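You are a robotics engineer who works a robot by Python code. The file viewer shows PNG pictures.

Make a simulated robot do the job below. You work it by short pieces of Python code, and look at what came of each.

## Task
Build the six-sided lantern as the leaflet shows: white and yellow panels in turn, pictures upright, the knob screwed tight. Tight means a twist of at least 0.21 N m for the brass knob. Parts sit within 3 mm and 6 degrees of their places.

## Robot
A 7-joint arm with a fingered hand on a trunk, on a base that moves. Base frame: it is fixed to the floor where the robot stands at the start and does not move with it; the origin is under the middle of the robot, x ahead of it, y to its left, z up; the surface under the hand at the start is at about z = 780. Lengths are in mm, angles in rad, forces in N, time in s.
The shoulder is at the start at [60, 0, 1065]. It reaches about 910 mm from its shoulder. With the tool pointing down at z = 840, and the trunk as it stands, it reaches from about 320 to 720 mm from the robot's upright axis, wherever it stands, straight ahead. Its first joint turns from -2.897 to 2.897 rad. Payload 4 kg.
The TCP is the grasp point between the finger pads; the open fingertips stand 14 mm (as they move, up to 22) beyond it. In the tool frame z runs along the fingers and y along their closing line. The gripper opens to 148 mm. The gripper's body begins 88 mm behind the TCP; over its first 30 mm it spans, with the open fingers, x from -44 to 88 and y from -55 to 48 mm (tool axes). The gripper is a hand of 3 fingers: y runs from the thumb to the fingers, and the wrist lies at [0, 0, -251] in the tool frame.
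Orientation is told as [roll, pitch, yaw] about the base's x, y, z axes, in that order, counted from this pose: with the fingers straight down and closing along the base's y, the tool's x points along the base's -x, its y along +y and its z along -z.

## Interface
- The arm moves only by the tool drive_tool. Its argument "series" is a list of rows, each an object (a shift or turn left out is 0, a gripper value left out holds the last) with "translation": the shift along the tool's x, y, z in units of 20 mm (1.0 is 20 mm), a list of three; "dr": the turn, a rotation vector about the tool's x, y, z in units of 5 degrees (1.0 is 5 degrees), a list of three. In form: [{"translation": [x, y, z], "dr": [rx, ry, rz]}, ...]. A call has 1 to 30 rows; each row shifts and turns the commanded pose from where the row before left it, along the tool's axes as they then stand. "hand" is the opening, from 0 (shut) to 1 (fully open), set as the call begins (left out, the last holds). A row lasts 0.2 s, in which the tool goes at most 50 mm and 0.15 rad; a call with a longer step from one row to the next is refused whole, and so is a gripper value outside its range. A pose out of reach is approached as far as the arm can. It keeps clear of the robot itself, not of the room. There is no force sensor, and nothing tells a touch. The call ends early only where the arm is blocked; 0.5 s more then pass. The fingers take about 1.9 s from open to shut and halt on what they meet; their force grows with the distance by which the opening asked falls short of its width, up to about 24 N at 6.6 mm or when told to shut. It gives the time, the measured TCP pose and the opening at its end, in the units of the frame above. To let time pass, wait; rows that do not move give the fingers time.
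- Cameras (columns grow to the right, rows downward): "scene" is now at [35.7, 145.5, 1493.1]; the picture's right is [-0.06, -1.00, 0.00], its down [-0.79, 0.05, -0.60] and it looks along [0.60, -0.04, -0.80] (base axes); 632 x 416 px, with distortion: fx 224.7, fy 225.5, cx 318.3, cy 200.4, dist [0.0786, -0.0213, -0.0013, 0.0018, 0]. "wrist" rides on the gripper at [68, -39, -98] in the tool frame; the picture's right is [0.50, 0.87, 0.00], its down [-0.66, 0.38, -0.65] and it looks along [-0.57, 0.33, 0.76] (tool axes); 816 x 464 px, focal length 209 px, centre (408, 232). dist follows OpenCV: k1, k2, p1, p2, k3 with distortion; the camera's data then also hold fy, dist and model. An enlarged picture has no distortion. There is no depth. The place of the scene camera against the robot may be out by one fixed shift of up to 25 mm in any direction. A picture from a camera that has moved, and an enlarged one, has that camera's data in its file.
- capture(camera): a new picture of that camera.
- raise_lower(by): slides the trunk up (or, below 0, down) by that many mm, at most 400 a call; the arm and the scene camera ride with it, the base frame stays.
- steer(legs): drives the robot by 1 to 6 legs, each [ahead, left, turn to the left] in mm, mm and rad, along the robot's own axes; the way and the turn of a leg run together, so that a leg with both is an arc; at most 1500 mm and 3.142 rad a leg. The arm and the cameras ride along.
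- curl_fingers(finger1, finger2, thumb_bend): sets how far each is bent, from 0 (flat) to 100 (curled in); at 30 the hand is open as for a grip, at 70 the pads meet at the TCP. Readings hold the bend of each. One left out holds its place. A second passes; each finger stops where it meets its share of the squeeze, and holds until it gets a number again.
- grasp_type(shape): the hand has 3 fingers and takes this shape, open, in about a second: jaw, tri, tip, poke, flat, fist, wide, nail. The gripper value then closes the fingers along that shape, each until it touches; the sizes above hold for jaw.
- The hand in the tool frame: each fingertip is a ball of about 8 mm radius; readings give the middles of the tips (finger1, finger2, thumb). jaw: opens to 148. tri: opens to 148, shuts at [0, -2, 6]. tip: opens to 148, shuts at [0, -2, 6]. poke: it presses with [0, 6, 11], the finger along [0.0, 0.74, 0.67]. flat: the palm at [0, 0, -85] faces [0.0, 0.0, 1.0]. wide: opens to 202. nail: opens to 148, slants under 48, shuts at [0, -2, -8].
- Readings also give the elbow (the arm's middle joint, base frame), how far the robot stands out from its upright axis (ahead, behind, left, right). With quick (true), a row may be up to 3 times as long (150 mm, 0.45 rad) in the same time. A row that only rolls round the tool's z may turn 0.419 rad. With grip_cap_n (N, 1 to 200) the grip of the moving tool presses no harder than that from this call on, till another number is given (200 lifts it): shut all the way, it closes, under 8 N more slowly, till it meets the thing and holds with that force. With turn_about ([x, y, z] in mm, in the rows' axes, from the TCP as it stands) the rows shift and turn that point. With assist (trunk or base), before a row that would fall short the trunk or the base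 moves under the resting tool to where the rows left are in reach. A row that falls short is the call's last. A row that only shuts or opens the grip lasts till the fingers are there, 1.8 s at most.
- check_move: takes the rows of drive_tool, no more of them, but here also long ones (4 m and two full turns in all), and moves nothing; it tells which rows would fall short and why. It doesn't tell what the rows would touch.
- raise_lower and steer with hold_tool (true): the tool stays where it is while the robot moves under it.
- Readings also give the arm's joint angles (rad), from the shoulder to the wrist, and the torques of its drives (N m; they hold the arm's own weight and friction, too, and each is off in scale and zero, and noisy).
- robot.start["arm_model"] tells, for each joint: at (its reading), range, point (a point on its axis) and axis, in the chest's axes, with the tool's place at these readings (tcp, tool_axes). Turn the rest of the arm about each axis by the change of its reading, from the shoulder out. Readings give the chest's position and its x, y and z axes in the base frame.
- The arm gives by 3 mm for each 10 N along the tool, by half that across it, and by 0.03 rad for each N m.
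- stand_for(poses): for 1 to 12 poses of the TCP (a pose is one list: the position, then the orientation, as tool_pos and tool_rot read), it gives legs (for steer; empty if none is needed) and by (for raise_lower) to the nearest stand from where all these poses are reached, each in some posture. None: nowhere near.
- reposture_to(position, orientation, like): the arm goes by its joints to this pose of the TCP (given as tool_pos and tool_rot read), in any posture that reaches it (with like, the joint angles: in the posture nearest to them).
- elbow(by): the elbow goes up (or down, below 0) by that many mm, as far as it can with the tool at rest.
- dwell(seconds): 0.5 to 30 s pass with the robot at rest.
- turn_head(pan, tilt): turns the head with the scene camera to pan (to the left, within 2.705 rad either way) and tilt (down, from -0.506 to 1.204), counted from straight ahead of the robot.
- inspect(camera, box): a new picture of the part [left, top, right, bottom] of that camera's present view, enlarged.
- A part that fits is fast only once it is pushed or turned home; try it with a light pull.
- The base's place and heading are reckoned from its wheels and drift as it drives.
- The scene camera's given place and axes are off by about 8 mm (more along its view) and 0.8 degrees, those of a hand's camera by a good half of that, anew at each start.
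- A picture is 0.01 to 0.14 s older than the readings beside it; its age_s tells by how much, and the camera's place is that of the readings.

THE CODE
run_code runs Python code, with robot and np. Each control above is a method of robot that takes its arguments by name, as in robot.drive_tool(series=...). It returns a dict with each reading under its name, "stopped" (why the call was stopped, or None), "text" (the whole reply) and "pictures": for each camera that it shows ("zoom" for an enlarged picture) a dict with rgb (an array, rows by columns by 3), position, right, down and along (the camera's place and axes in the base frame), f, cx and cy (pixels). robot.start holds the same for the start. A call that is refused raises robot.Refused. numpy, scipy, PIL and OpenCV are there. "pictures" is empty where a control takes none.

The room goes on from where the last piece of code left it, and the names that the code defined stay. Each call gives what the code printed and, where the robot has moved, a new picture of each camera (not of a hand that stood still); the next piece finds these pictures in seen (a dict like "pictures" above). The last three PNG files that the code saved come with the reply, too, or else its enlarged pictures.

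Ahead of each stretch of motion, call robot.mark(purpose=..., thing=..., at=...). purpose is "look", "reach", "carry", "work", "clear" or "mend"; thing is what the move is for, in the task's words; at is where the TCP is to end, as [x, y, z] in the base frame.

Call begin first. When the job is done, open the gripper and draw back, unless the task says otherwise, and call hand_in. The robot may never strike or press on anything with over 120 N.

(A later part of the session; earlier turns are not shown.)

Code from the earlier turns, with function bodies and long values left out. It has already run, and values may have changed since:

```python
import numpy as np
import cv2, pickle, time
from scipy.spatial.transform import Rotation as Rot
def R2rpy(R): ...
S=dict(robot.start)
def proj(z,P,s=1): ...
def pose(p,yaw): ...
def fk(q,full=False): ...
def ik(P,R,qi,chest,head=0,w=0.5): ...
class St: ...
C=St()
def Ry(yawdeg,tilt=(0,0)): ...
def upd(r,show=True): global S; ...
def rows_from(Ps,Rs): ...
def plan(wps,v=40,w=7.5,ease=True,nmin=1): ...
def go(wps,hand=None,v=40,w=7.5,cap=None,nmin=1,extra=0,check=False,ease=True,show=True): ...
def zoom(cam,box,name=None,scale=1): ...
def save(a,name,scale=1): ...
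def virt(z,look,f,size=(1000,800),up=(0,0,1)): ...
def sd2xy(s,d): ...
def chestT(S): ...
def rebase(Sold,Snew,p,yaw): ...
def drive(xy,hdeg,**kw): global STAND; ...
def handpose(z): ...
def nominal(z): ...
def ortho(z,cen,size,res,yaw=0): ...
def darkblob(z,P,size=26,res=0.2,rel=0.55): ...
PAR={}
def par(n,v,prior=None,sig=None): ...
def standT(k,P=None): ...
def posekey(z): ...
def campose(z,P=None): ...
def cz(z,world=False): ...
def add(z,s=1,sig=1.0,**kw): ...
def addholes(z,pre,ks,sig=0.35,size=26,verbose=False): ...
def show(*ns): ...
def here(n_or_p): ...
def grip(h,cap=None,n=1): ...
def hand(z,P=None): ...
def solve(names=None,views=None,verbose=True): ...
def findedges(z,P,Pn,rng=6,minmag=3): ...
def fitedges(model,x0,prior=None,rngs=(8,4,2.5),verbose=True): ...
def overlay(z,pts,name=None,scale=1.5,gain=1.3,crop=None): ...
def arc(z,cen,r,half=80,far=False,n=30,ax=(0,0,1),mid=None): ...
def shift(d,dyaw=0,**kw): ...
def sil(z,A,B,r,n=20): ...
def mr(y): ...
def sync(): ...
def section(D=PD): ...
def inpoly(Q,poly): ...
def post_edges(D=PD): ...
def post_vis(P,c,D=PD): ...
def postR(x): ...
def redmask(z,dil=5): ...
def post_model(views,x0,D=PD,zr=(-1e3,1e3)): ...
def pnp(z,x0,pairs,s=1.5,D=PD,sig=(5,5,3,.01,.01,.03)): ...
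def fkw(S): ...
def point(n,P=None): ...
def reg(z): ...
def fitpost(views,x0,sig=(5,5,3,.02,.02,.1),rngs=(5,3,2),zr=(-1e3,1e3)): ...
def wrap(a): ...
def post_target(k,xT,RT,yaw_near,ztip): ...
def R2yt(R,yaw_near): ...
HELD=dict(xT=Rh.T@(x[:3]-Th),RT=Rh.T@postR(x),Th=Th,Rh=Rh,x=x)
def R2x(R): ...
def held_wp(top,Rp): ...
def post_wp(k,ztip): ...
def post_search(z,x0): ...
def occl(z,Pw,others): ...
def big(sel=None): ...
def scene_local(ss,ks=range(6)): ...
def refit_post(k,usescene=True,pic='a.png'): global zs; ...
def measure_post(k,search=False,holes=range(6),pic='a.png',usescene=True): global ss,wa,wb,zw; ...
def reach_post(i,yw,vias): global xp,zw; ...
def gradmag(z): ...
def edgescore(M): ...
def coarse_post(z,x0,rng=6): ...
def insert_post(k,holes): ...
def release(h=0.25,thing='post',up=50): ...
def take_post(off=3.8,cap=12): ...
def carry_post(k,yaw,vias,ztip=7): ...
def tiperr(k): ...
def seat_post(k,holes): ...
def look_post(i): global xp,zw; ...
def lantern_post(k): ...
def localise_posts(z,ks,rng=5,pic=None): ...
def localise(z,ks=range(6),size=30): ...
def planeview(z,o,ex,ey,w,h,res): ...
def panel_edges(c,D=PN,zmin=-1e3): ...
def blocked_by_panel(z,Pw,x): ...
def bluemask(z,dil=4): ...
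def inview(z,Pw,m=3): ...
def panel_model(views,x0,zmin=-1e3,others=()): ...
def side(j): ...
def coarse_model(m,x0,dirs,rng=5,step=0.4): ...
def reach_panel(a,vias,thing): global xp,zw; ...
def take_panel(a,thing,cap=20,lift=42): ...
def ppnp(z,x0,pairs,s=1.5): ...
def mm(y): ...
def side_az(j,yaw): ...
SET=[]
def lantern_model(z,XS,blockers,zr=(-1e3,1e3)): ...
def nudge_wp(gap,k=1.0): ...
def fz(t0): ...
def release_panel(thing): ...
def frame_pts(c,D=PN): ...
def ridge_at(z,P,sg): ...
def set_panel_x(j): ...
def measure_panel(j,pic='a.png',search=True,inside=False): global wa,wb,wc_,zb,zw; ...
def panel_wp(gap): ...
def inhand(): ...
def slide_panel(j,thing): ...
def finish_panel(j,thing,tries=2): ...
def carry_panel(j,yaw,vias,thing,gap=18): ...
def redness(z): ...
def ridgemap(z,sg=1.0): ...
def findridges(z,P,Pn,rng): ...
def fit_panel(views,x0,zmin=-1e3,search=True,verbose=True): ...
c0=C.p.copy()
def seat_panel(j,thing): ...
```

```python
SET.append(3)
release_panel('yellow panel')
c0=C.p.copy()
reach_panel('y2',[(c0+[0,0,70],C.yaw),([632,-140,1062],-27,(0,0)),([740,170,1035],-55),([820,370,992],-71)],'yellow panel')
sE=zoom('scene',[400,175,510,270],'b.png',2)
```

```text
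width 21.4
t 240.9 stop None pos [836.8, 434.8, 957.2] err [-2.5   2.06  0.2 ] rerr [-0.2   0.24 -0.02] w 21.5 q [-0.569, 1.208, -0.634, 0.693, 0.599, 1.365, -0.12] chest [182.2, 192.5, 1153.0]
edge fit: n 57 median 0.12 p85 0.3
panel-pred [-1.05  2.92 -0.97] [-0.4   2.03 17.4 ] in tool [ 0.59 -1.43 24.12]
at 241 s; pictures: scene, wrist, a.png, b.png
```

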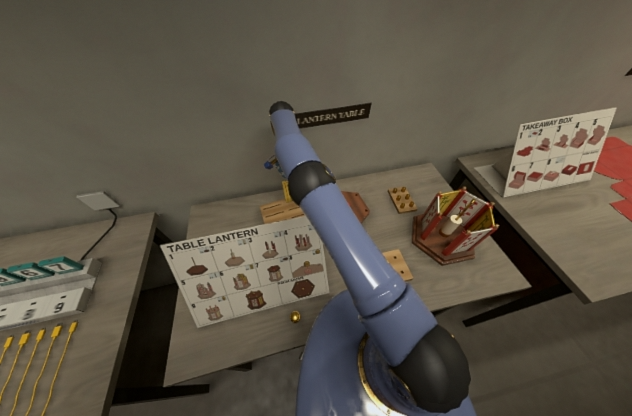

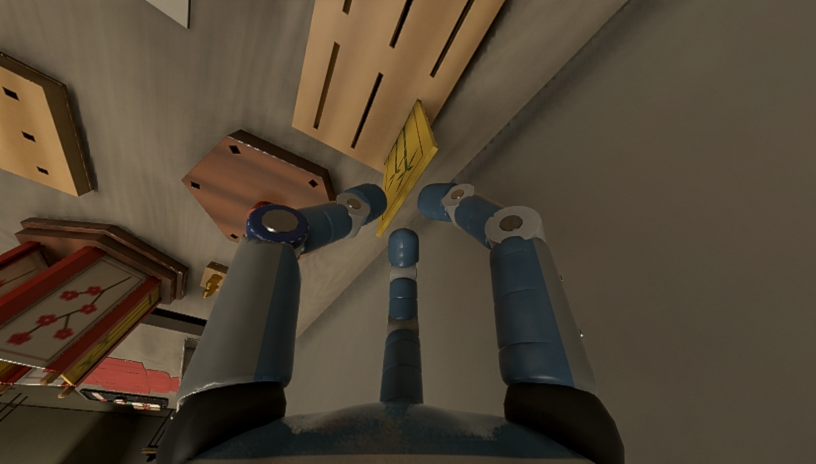

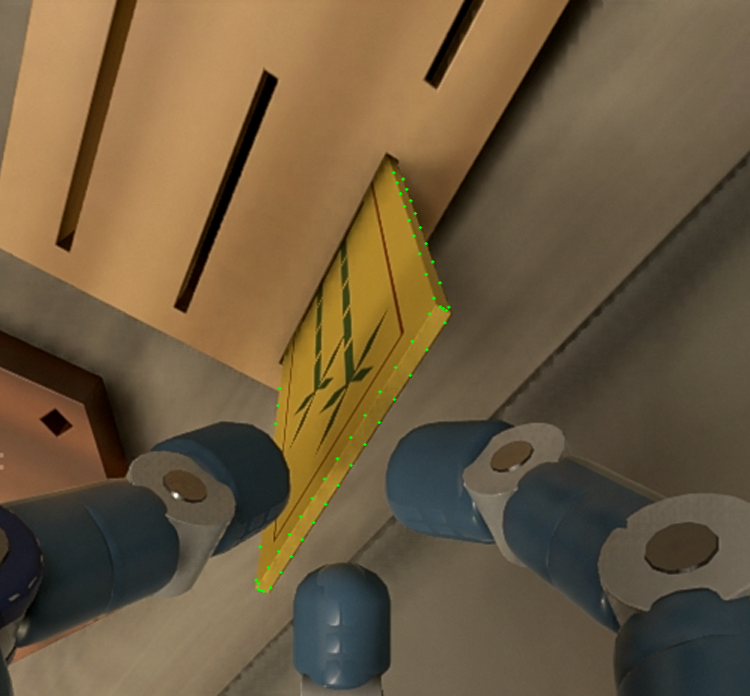

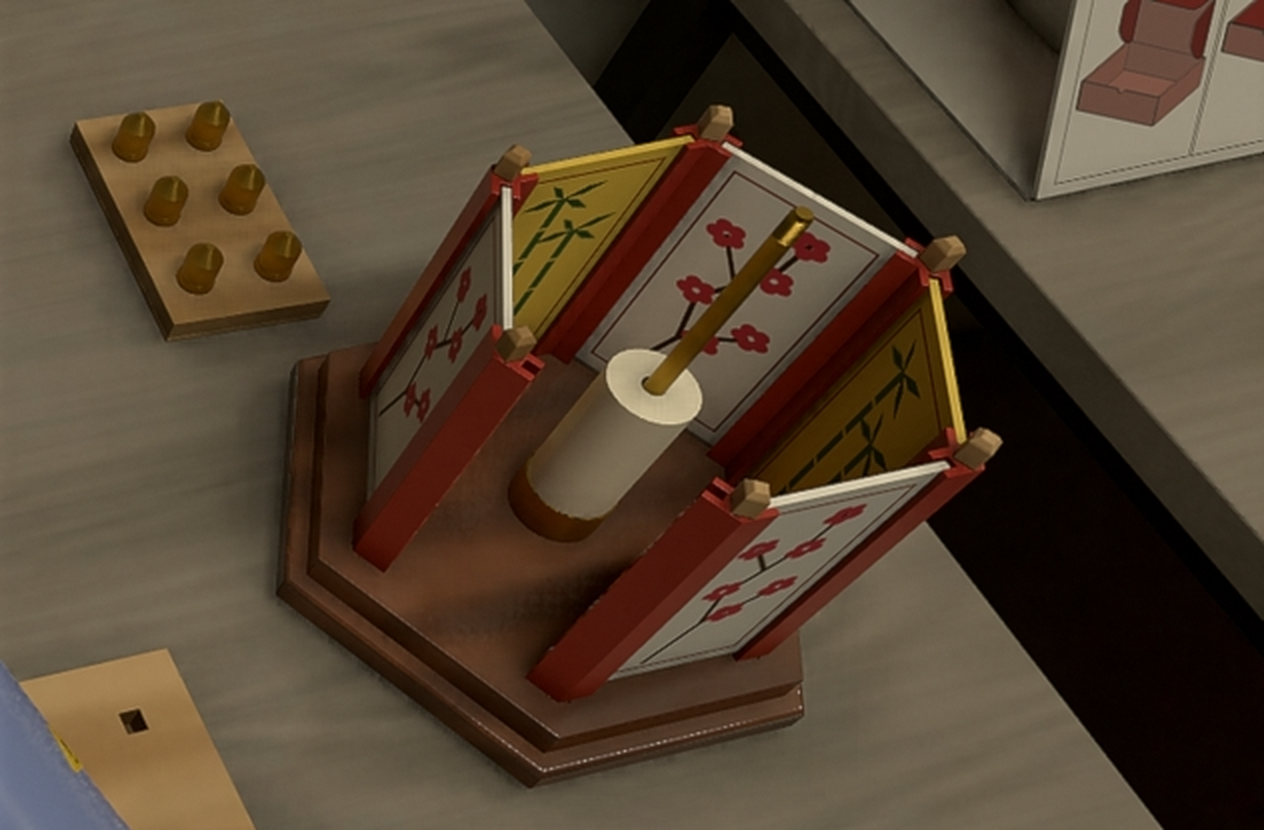

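```python
print(S['elbow'])
take_panel('y2','yellow panel',lift=38); inhand()
if carry_panel(1,-140,[[805,405,1010],[720,240,1110],[610,-10,1137]],'yellow panel'): measure_panel(1)
```

```text
[524.6, 353.0, 1242.7]
t 243.3 stop None pos [837.6, 433.6, 923.7] err [-1.81  0.17  0.89] rerr [-0.09  0.27 -0.02] w 3.9 q [-0.581, 1.258, -0.67, 0.709, 0.656, 1.318, -0.141] chest [181.6, 192.6, 1152.7]
[[5.0, 3.6, 4.6], [-4.7, 3.8, 4.4], [0.0, -8.9, 4.9]] [71.0, 71.0, 68.0]
t 244.6 stop None pos [836.9, 435.0, 961.7] err [-2.51  1.57  0.89] rerr [-0.02  0.05 -0.02] w 3.9 q [-0.578, 1.208, -0.674, 0.689, 0.635, 1.381, -0.131] chest [181.5, 192.6, 1152.7]
[[5.0, 3.6, 4.6], [-4.7, 3.8, 4.4], [0.0, -8.9, 4.9]]
panel fit: quality [0.5, 0.73, 0.73, 0.61] median 0.2 p85 0.47
in tool [  1.2   -2.95 -10.67] [-0.1   0.63  0.19]
18 rows: every row is in reach
fingertips at the last pose, as now bent (base frame): [[593.0, -82.0, 1118.0], [585.0, -89.0, 1117.0], [580.0, -76.0, 1117.0]]
t 249.1 stop None pos [586.1, -83.4, 1120.8] err [-0.48  0.07  0.79] rerr [-0.25  0.25  0.25] w 4.0 q [-0.166, 0.536, -1.173, 1.684, 0.506, 1.274, -0.234] chest [180.9, 192.0, 1155.0]
hand corr [-0.45  1.12 -0.15] [-0.05  0.11  0.  ]
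panel fit: quality [0.69, 0.69, 0.69, 0.69] median 0.2 p85 0.64
in tool [  0.92  -2.75 -10.67] [-0.41  0.69  0.23]
post 1 n 66 off [-0.03 -0.05] 0.5
post 2 n 39 off [0.08 0.1 ] 0.2
groove span 77.78 corner errors [across, along, up]: far [ 0.26 -0.65 19.32] near [-0.16 -0.44 18.83] tilt [-0.37 -0.3 ]
at 249 s; pictures: scene, wrist, c.png, a.png
```

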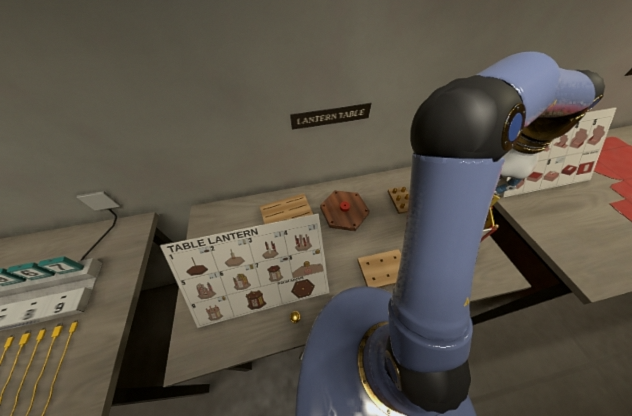

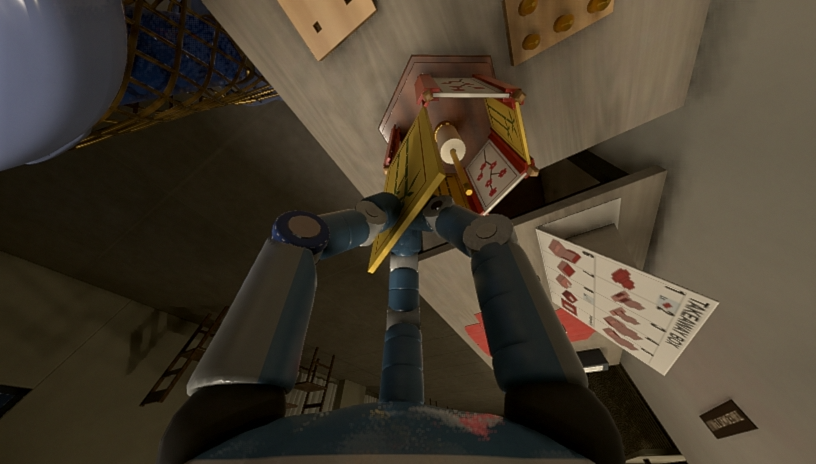

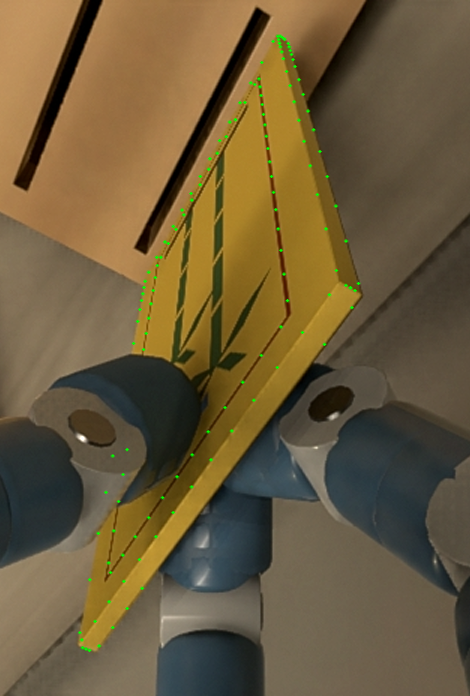

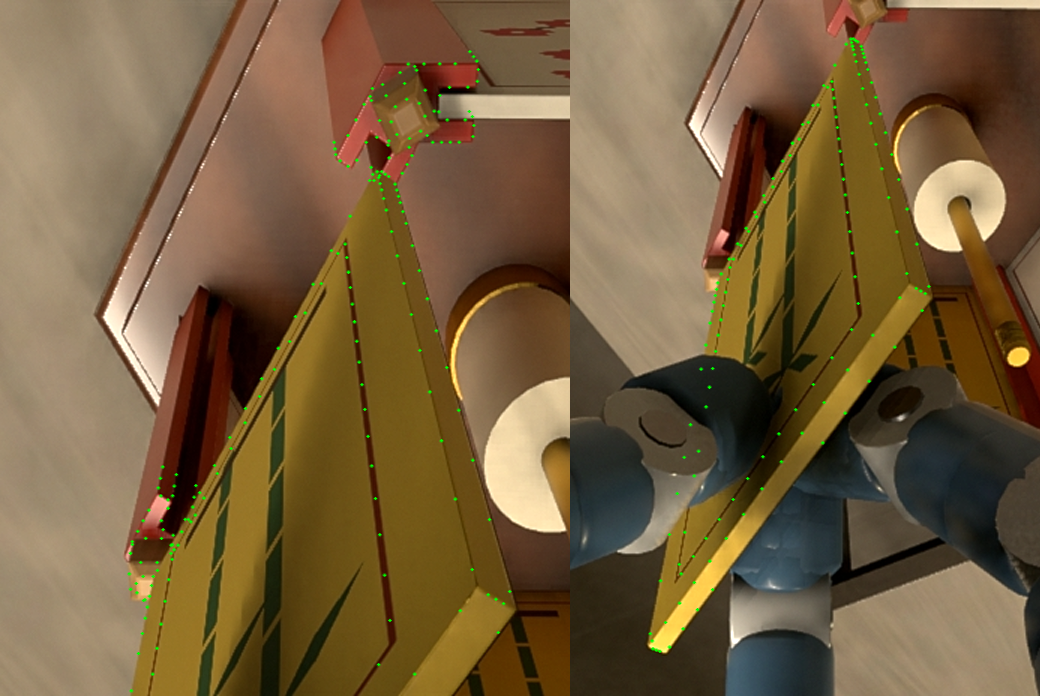

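```python
seat_panel(1,'yellow panel'); print(S['elbow'])
```

```text
t 249.9 stop None pos [588.0, -83.6, 1105.5] err [1.27 0.61 1.08] rerr [-0.3   0.39 -0.06] w 4.0 q [-0.154, 0.565, -1.169, 1.703, 0.541, 1.255, -0.253] chest [181.3, 192.0, 1154.8]
hand corr [-1.72  0.78  0.88] [-0.11  0.07  0.1 ]
panel fit: quality [0.7] median 0.2 p85 0.65
in tool [  0.99  -2.81 -10.81] [-0.43  0.71  0.23]
post 1 n 64 off [-0.02 -0.04] 0.6
post 2 n 30 off [-0.01  0.07] 0.0
groove span 77.9 corner errors [across, along, up]: far [0.26 0.06 4.84] near [0.49 0.16 4.68] tilt [-0.12 -0.05]
t 251.4 stop None pos [585.8, -82.5, 1096.6] err [-0.61  1.49  2.94] rerr [-0.39  0.32 -0.06] w 4.0 q [-0.152, 0.571, -1.159, 1.726, 0.55, 1.227, -0.262] chest [181.1, 192.0, 1154.8]
force up 1.4
hand corr [-0.26  0.4   0.34] [-0.01  0.09  0.1 ]
panel fit: quality [0.69] median 0.18 p85 0.62
in tool [  1.01  -2.83 -10.86] [-0.44  0.73  0.22]
post 1 n 60 off [-0.01 -0.06] 0.5
post 2 n 26 off [-0.03  0.01] 0.0
groove span 77.95 corner errors [across, along, up]: far [-1.03  0.13 -4.85] near [-0.81  0.18 -4.91] tilt [-0.04 -0.07]
t 253.9 stop None pos [586.0, -83.2, 952.6] err [-0.64  1.2   4.66] rerr [-0.3   0.39 -0.06] w 4.1 q [-0.012, 0.773, -0.942, 1.883, 0.785, 0.922, -0.429] chest [180.9, 192.0, 1154.8]
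force up -0.7
[494.7, 168.7, 1382.7]
at 254 s; pictures: scene, wrist, a.png, b.png
```

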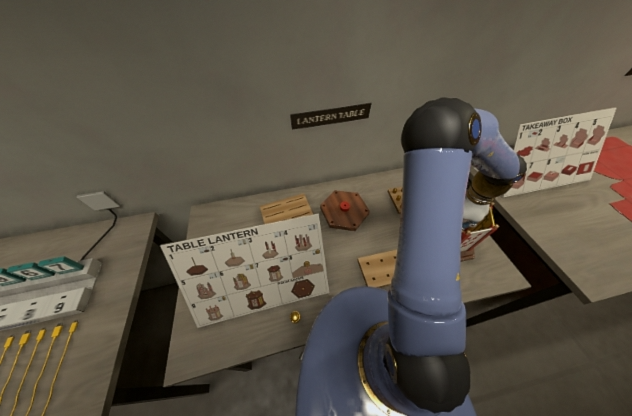

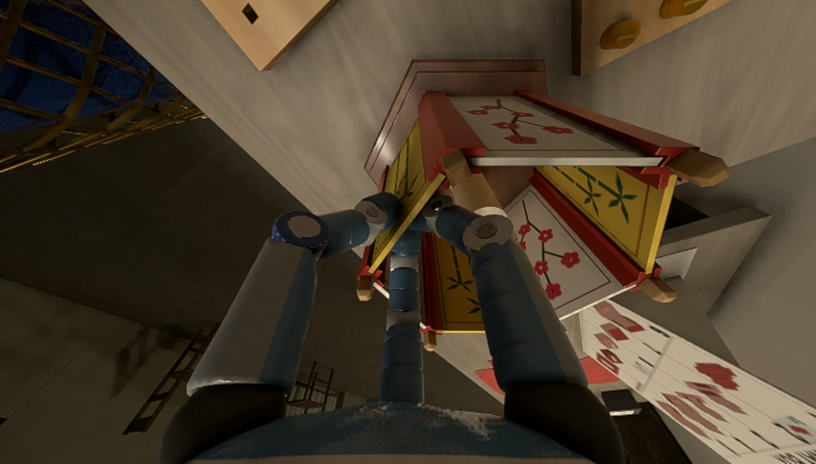

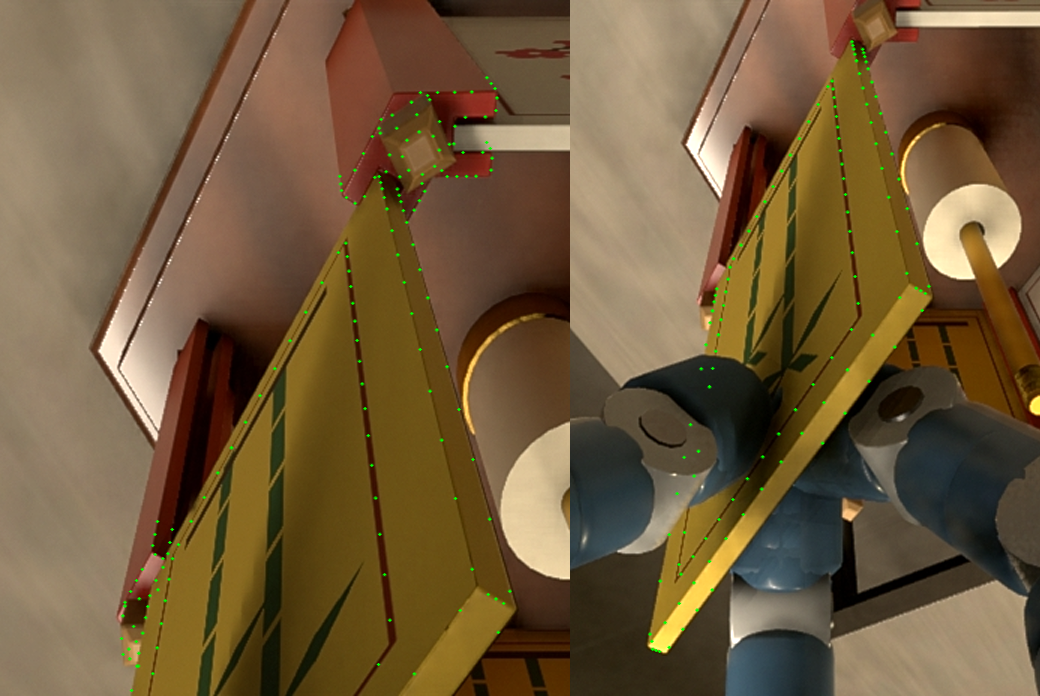

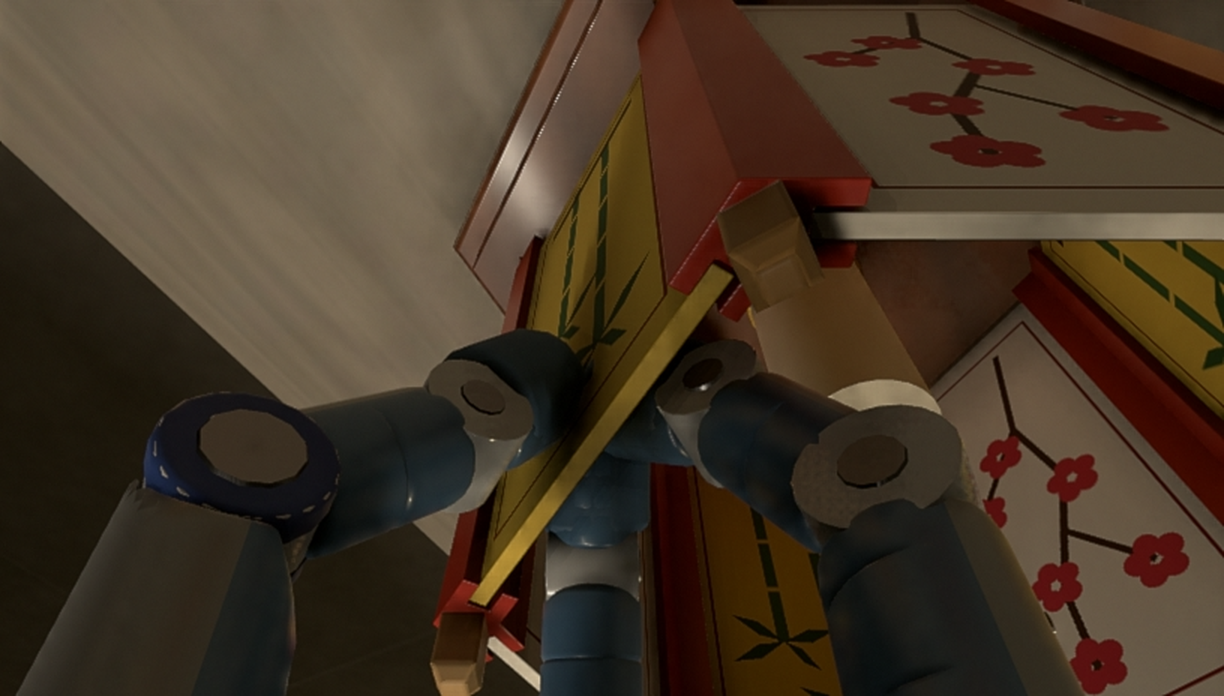

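```python
import inspect as _i
SET.append(1); c0=C.p.copy(); release_panel('yellow panel')
robot.mark(purpose='clear',thing='yellow panel',at=[598.,-66.,1045.])
go([(c0+[0,0,50],C.yaw,C.tilt),(np.array([598.,-66.,1045.]),C.yaw,(0,0))],v=35)
zA=zoom('wrist',[0,0,816,464],'a.png'); reg(zA); print(zA['rgb'].shape,zA['f'])
zs=zoom('scene',[0,0,632,416],'b.png')
```

```text
width 21.0
t 256.1 stop None pos [596.3, -64.2, 1047.2] err [-1.7  1.8  2.2] rerr [ 0.18  0.23 -0.06] w 21.6 q [-0.173, 0.616, -1.1, 1.819, 0.614, 1.101, -0.262] chest [181.2, 191.8, 1154.5]
(464, 816, 3) 209.2
at 256 s; pictures: scene, wrist, a.png, b.png
```

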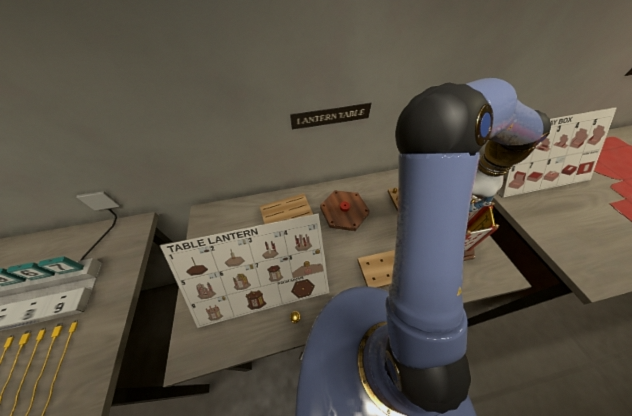

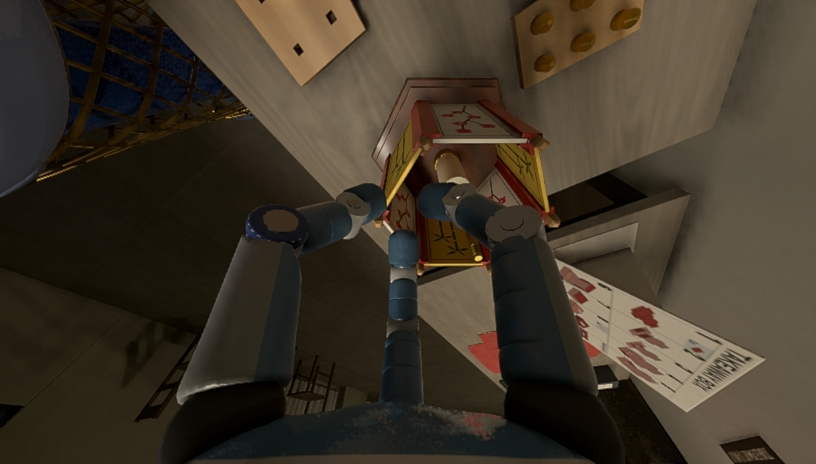

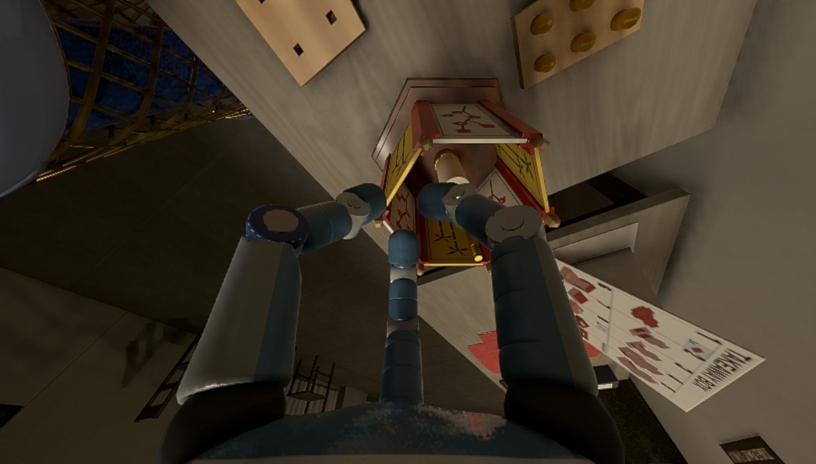

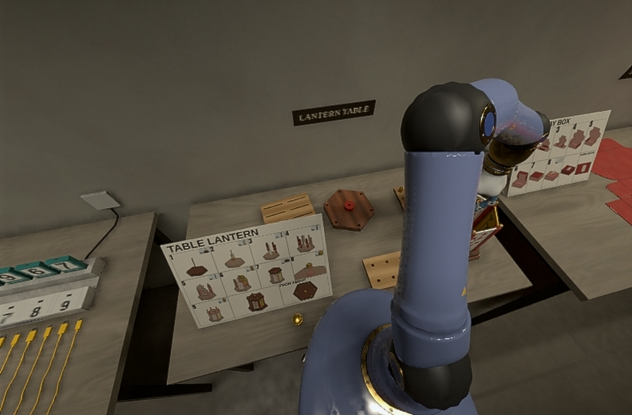

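```python
zL=zoom('wrist',[340,60,600,290],'a.png',1.5); print(zL['rgb'].shape,zL['f'])
zA1=zoom('wrist',[470,0,700,130]); zA2=zoom('wrist',[200,0,430,130])
zA3=zoom('wrist',[540,220,816,440]); zA4=zoom('wrist',[0,0,300,200]); zA5=zoom('wrist',[560,60,816,260])
zz=zoom('scene',[225,220,335,320],'b.png',2)
save(zA1['rgb'],'c.png',1.3)
```

```text
(464, 816, 3) 422.0
at 256 s; pictures: a.png, b.png, c.png
```

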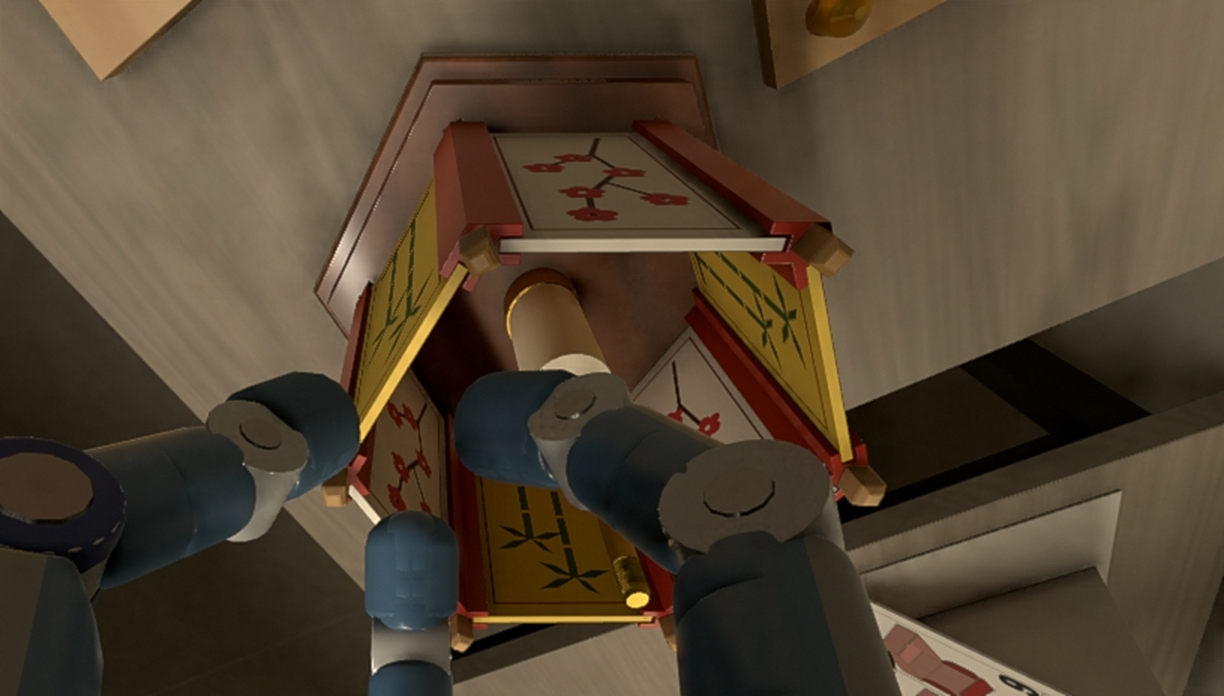

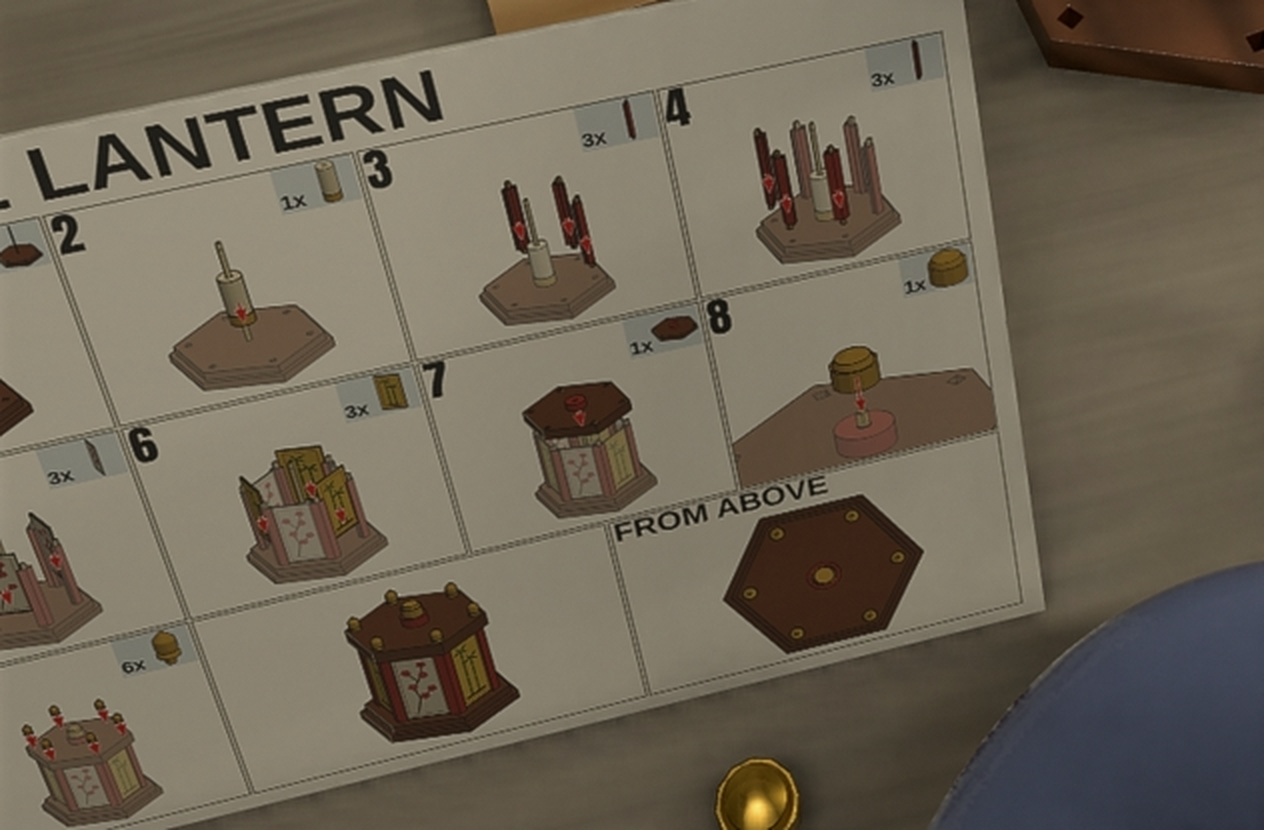

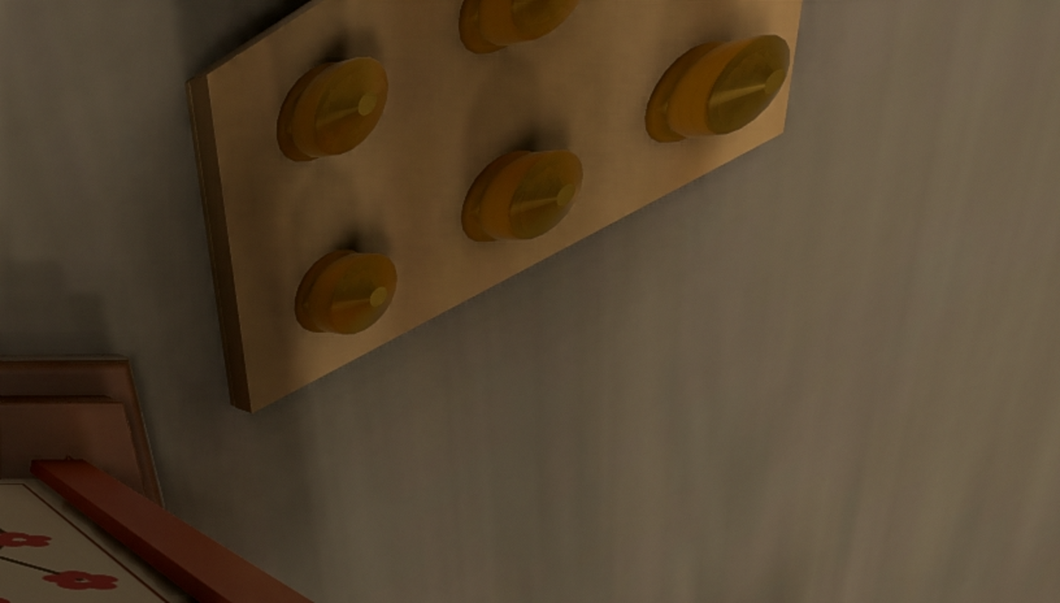

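```python
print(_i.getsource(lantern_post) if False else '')
for k in range(6): print(k,np.round(lantern_post(k),3))
localise_posts(zL,range(6),pic='a.png')
zc=cz(zL)
pts=[]
for k in range(6):
    x=lantern_post(k); pts.append(x[:3])
cen=here(np.r_[PAR['base'][:2],PAR['rodz']]); print(cen)
print(proj(zc,np.array(pts),1.5),proj(zc,cen,1.5))
ims=[]
for k,P in enumerate(pts+[cen]):
    q=proj(cz(zA),P)[0]
    zk=zoom('wrist',[q[0]-40,q[1]-34,q[0]+40,q[1]+34]); 
    im,back=ortho(cz(zk),P,30,0.1); im=np.clip(im*1.6,0,255).astype(np.uint8).copy()
    cv2.drawMarker(im,(150,150),(0,255,0),cv2.MARKER_CROSS,14,1); ims.append(im)
ims.append(np.zeros_like(ims[0]))
save(np.vstack([np.hstack(ims[:4]),np.hstack(ims[4:])]),'b.png')
```

```text
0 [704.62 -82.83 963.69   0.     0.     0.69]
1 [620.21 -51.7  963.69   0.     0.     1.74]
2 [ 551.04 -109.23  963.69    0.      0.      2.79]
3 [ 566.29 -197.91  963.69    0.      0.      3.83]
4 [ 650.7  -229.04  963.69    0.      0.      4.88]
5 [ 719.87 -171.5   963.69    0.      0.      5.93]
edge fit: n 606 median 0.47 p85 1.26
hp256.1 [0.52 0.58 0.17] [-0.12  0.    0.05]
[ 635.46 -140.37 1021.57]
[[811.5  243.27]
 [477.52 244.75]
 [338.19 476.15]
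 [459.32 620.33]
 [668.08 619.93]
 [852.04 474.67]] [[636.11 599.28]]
at 256 s; pictures: a.png, b.png
```

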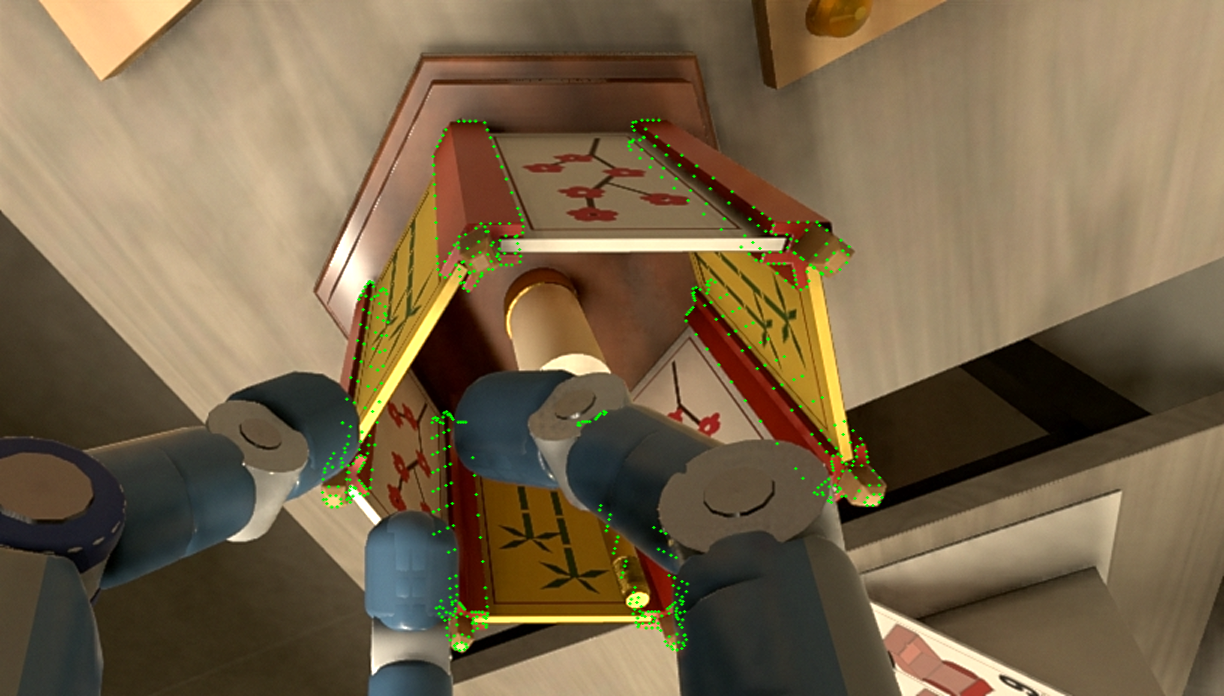

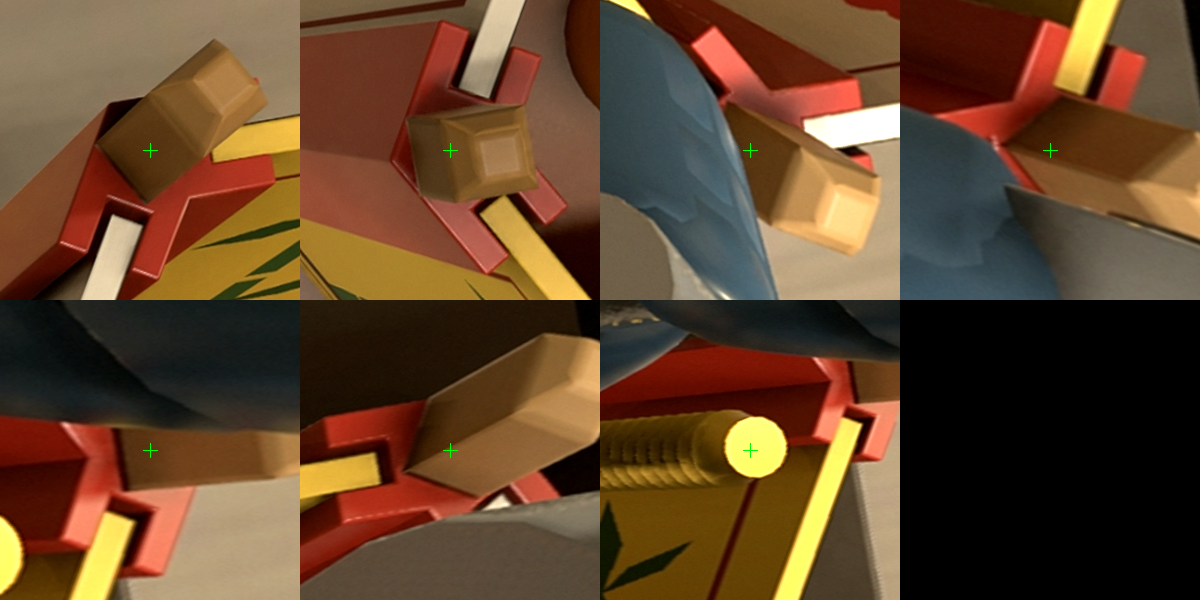

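```python
lidc=here(np.r_[PAR['lid'][:2],823.]); print(lidc)
ch,A=chestT(S); hd=np.arctan2(A[1,0],A[0,0]); qn=np.array(S['joint angles'])
tg=np.r_[lidc[:2],960.]
for q3 in (0.0,0.3):
    qi=np.array([0,0.6,q3,1.5,0,1.1,-0.5])
    q,e=ik(tg,Ry(-140),qi,ch,hd); print(q,e)
    for s in np.linspace(0,1,9):
        p,R,ps,ax=fk(qn+(q-qn)*s,True); print(np.round(A@p+ch),np.round(np.degrees(R2rpy(A@R)),1),np.round(A@ps[3]+ch))
```

```text
[779.97 217.83 823.  ]
[-0.24  0.78 -0.32  1.45  0.27  0.95  0.74] 0.0016295890106915963
[ 597.  -65. 1049.] [  -0.1   -0.1 -140.1] [ 452.  199. 1420.]
[ 625.  -42. 1036.] [  -0.6   -1.7 -139.7] [ 459.  204. 1414.]
[ 653.  -16. 1023.] [  -0.8   -2.8 -139.4] [ 466.  210. 1407.]
[ 680.   15. 1010.] [  -0.7   -3.6 -139.1] [ 472.  215. 1401.]
[705.  49. 998.] [  -0.5   -3.9 -139. ] [ 478.  221. 1395.]
[728.  86. 986.] [  -0.2   -3.6 -138.9] [ 484.  227. 1388.]
[748. 127. 976.] [   0.1   -2.9 -139.1] [ 489.  234. 1382.]
[765. 171. 967.] [   0.2   -1.7 -139.4] [ 493.  240. 1376.]
[780. 218. 960.] [  -0.   -0. -140.] [ 497.  247. 1369.]
[-0.16  0.77 -0.2   1.45  0.17  0.94  0.8 ] 0.0017590081559634887
[ 597.  -65. 1049.] [  -0.1   -0.1 -140.1] [ 452.  199. 1420.]
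[ 624.  -42. 1034.] [  -1.    -2.  -139.7] [ 459.  203. 1414.]
[ 650.  -15. 1019.] [  -1.4   -3.4 -139.3] [ 466.  206. 1408.]
[ 676.   15. 1005.] [  -1.4   -4.4 -139. ] [ 472.  210. 1401.]
[701.  48. 993.] [  -1.2   -4.8 -138.8] [ 478.  214. 1395.]
[724.  86. 981.] [  -0.7   -4.5 -138.8] [ 484.  218. 1389.]
[745. 127. 971.] [  -0.3   -3.6 -138.9] [ 489.  222. 1383.]
[764. 171. 964.] [  -0.    -2.1 -139.3] [ 494.  227. 1378.]
[780. 218. 960.] [  -0.   -0. -140.] [ 498.  231. 1372.]
at 256 s; pictures: none, as the robot has not moved
```

```python
robot.mark(purpose='reach',thing='lid',at=[float(lidc[0]),float(lidc[1]),821.])
go([(np.array([680.,60.,1030.]),-140.,(0,0)),(np.array([765.,195.,950.]),-140.,(0,0)),(np.r_[lidc[:2],895.],-140.,(0,0))],hand=0.42,v=42)
zB=zoom('wrist',[0,0,816,464]); reg(zB)
zB1=zoom('wrist',[170,0,650,330],'a.png',1.5)
zs=zoom('scene',[420,170,530,270],'b.png',1.5)
```

```text
t 258.9 stop None pos [780.3, 219.5, 895.1] err [0.33 1.67 0.1 ] rerr [-0.1   0.29 -0.09] w 61.8 q [-0.55, 1.065, -0.85, 1.466, 0.878, 1.023, 0.37] chest [181.0, 192.0, 1155.3]
at 259 s; pictures: scene, wrist, a.png, b.png
```

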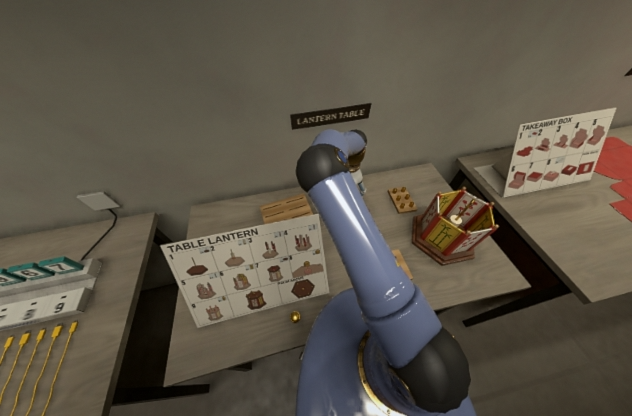

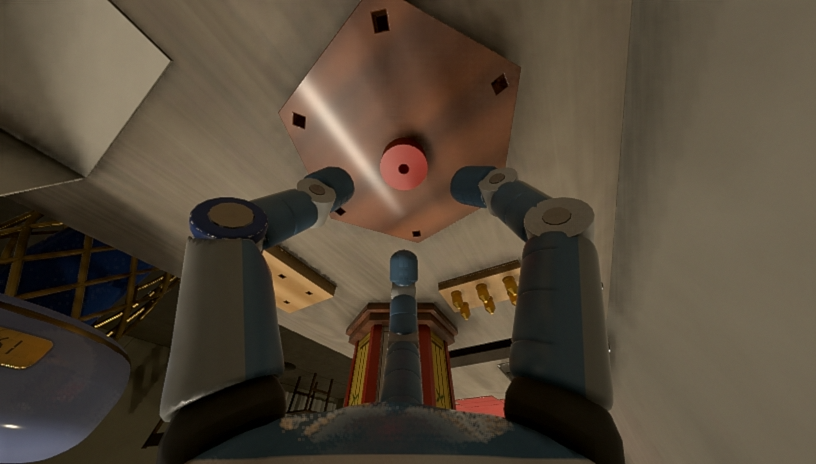

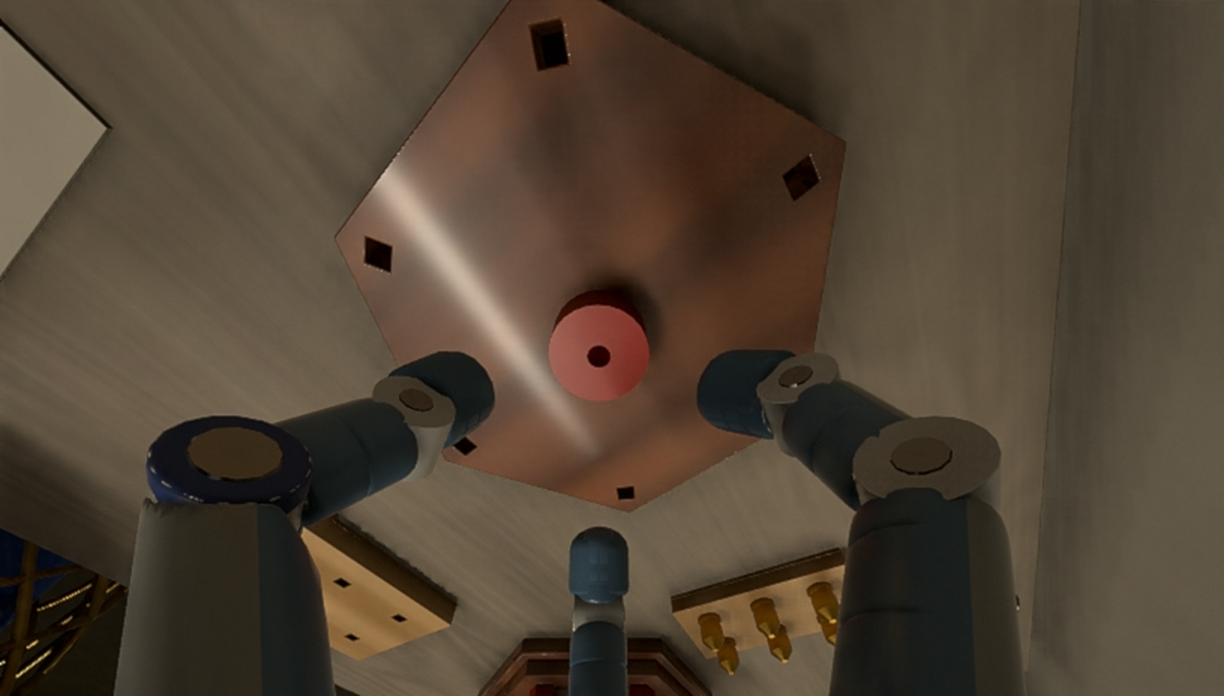

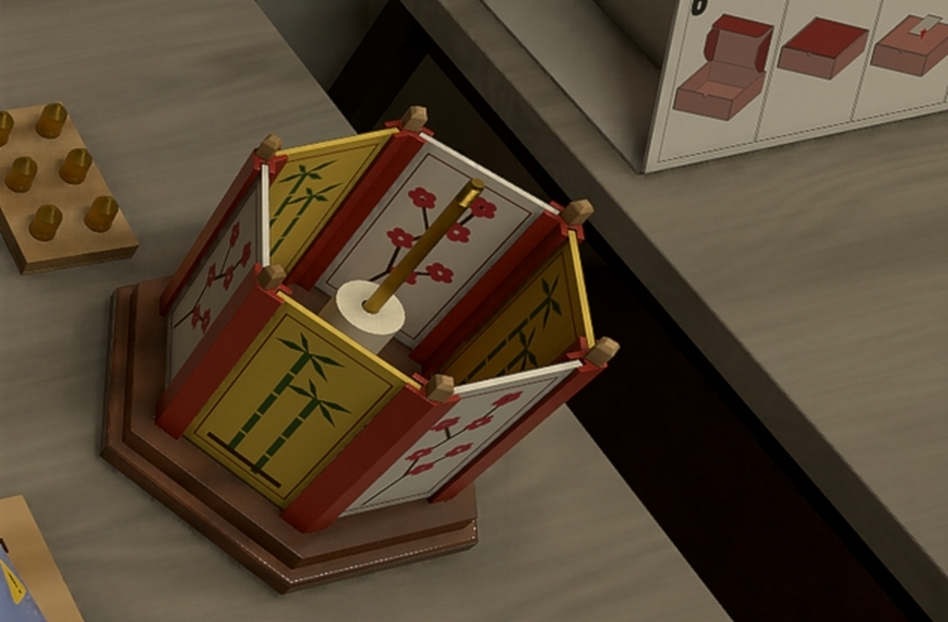

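```python
zc=cz(zB1)
H=[]
for k in range(6):
    b=darkblob(zc,here(f'lh{k}')); print(k,here(f'lh{k}'),b)
def lidpts(x):
    a=x[5]+np.radians(60)*np.arange(6); return np.c_[np.cos(a),np.sin(a),0*a]
def lidmodel(zs,x,g,R=None):
    """x: centre of the top face (3), tilt (2), yaw; g: corner radius, boss radius, boss height, hole radius, square half side"""
    R=Rot.from_rotvec([x[3],x[4],0]).as_matrix()@Rot.from_euler('z',x[5]).as_matrix()
    A=[];B=[]; a=np.radians(60)*np.arange(7); U=np.c_[np.cos(a),np.sin(a),0*a]; V=np.c_[-np.sin(a),np.cos(a),0*a]
    for k in range(6):
        t=np.linspace(.06,.94,24)[:,None]; d=U[k+1]-U[k]; A.append(g[0]*(U[k]+t*d)); B.append(A[-1]+.2*d)
        t=np.linspace(-.6,.6,3)[:,None]
        for u,v in((U[k],V[k]),(-U[k],V[k]),(V[k],U[k]),(-V[k],U[k])):
            A.append(89.97*U[k]+g[4]*(u+t*v)); B.append(A[-1]+.2*v)
    for r,n in((g[1],48),(g[3],16)):
        a=np.linspace(0,2*np.pi,n,endpoint=False); A.append(np.c_[r*np.cos(a),r*np.sin(a),g[2]+0*a]); B.append(np.c_[r*np.cos(a+.01),r*np.sin(a+.01),g[2]+0*a])
    A=np.vstack(A)@R.T+x[:3];B=np.vstack(B)@R.T+x[:3]
    return [(z,A[m],B[m]) for z,m in zs]
def notblue(z,P,dil=7):
    im=z['rgb'].astype(int); m=((im[...,0]-im[...,2])<8)&(im.sum(2)>50)
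    m=cv2.dilate(cv2.morphologyEx(m.astype(np.uint8),cv2.MORPH_OPEN,np.ones((9,9))),np.ones((dil*2+1,)*2))
    q=proj(z,P).astype(int);Hh,W=m.shape; ok=(q[:,0]>3)&(q[:,0]<W-3)&(q[:,1]>3)&(q[:,1]<Hh-3)
    return ok&(m[np.clip(q[:,1],0,Hh-1),np.clip(q[:,0],0,W-1)]==0)
x0=np.r_[lidc[:2],804.9,0,0,PAR['lid'][2]+PAR['st3'][2]]; g0=np.array([105.5,18.5,18,4.5,4.7])
P=lidmodel([(zc,slice(None))],x0,g0)[0][1]; mk=notblue(zc,P)
y=fitedges(lambda y:lidmodel([(zc,mk)],y[:6],y[6:]),np.r_[x0,g0],prior=lambda y:np.r_[y[3:5]/0.01],rngs=(8,4,2.5,2))
print(np.round(y,3),np.degrees(y[3:6])); overlay(zc,[lidmodel([(zc,mk)],y[:6],y[6:])[0][1]],'a.png',1.5)
print(hand(zB))
```

```text
0 [865.43 245.98 804.89] (array([864.31, 248.14, 804.89]), 9.560340881347656, 9.939814758300782, np.float64(88.4))
1 [798.32 305.91 804.89] (array([797.39, 307.82, 804.89]), 9.470471954345703, 9.594078063964844, np.float64(84.32000000000001))
2 [712.87 277.76 804.89] (array([712.21, 279.78, 804.89]), 9.923831939697266, 9.614800262451173, np.float64(89.84000000000002))
3 [694.52 189.68 804.89] None
4 [761.62 129.74 804.89] (array([760.73, 132.37, 804.89]), 9.173817443847657, 9.367846679687501, np.float64(77.12))
5 [847.08 157.89 804.89] (array([836.65, 157.83, 804.89]), 6.37260971069336, 26.450393676757812, np.float64(109.80000000000001))
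edge fit: n 241 median 0.19 p85 0.55
[779.15 219.9  804.45  -0.    -0.     0.32 105.49  19.95  17.92   4.45   4.79] [-0.06 -0.12 18.27]
(array([780.07, 219.95, 895.88]), array([[ 0.77,  0.64, -0.  ],
       [ 0.64, -0.77, -0.  ],
       [-0.  , -0.  , -1.  ]]))
at 259 s; pictures: a.png
```

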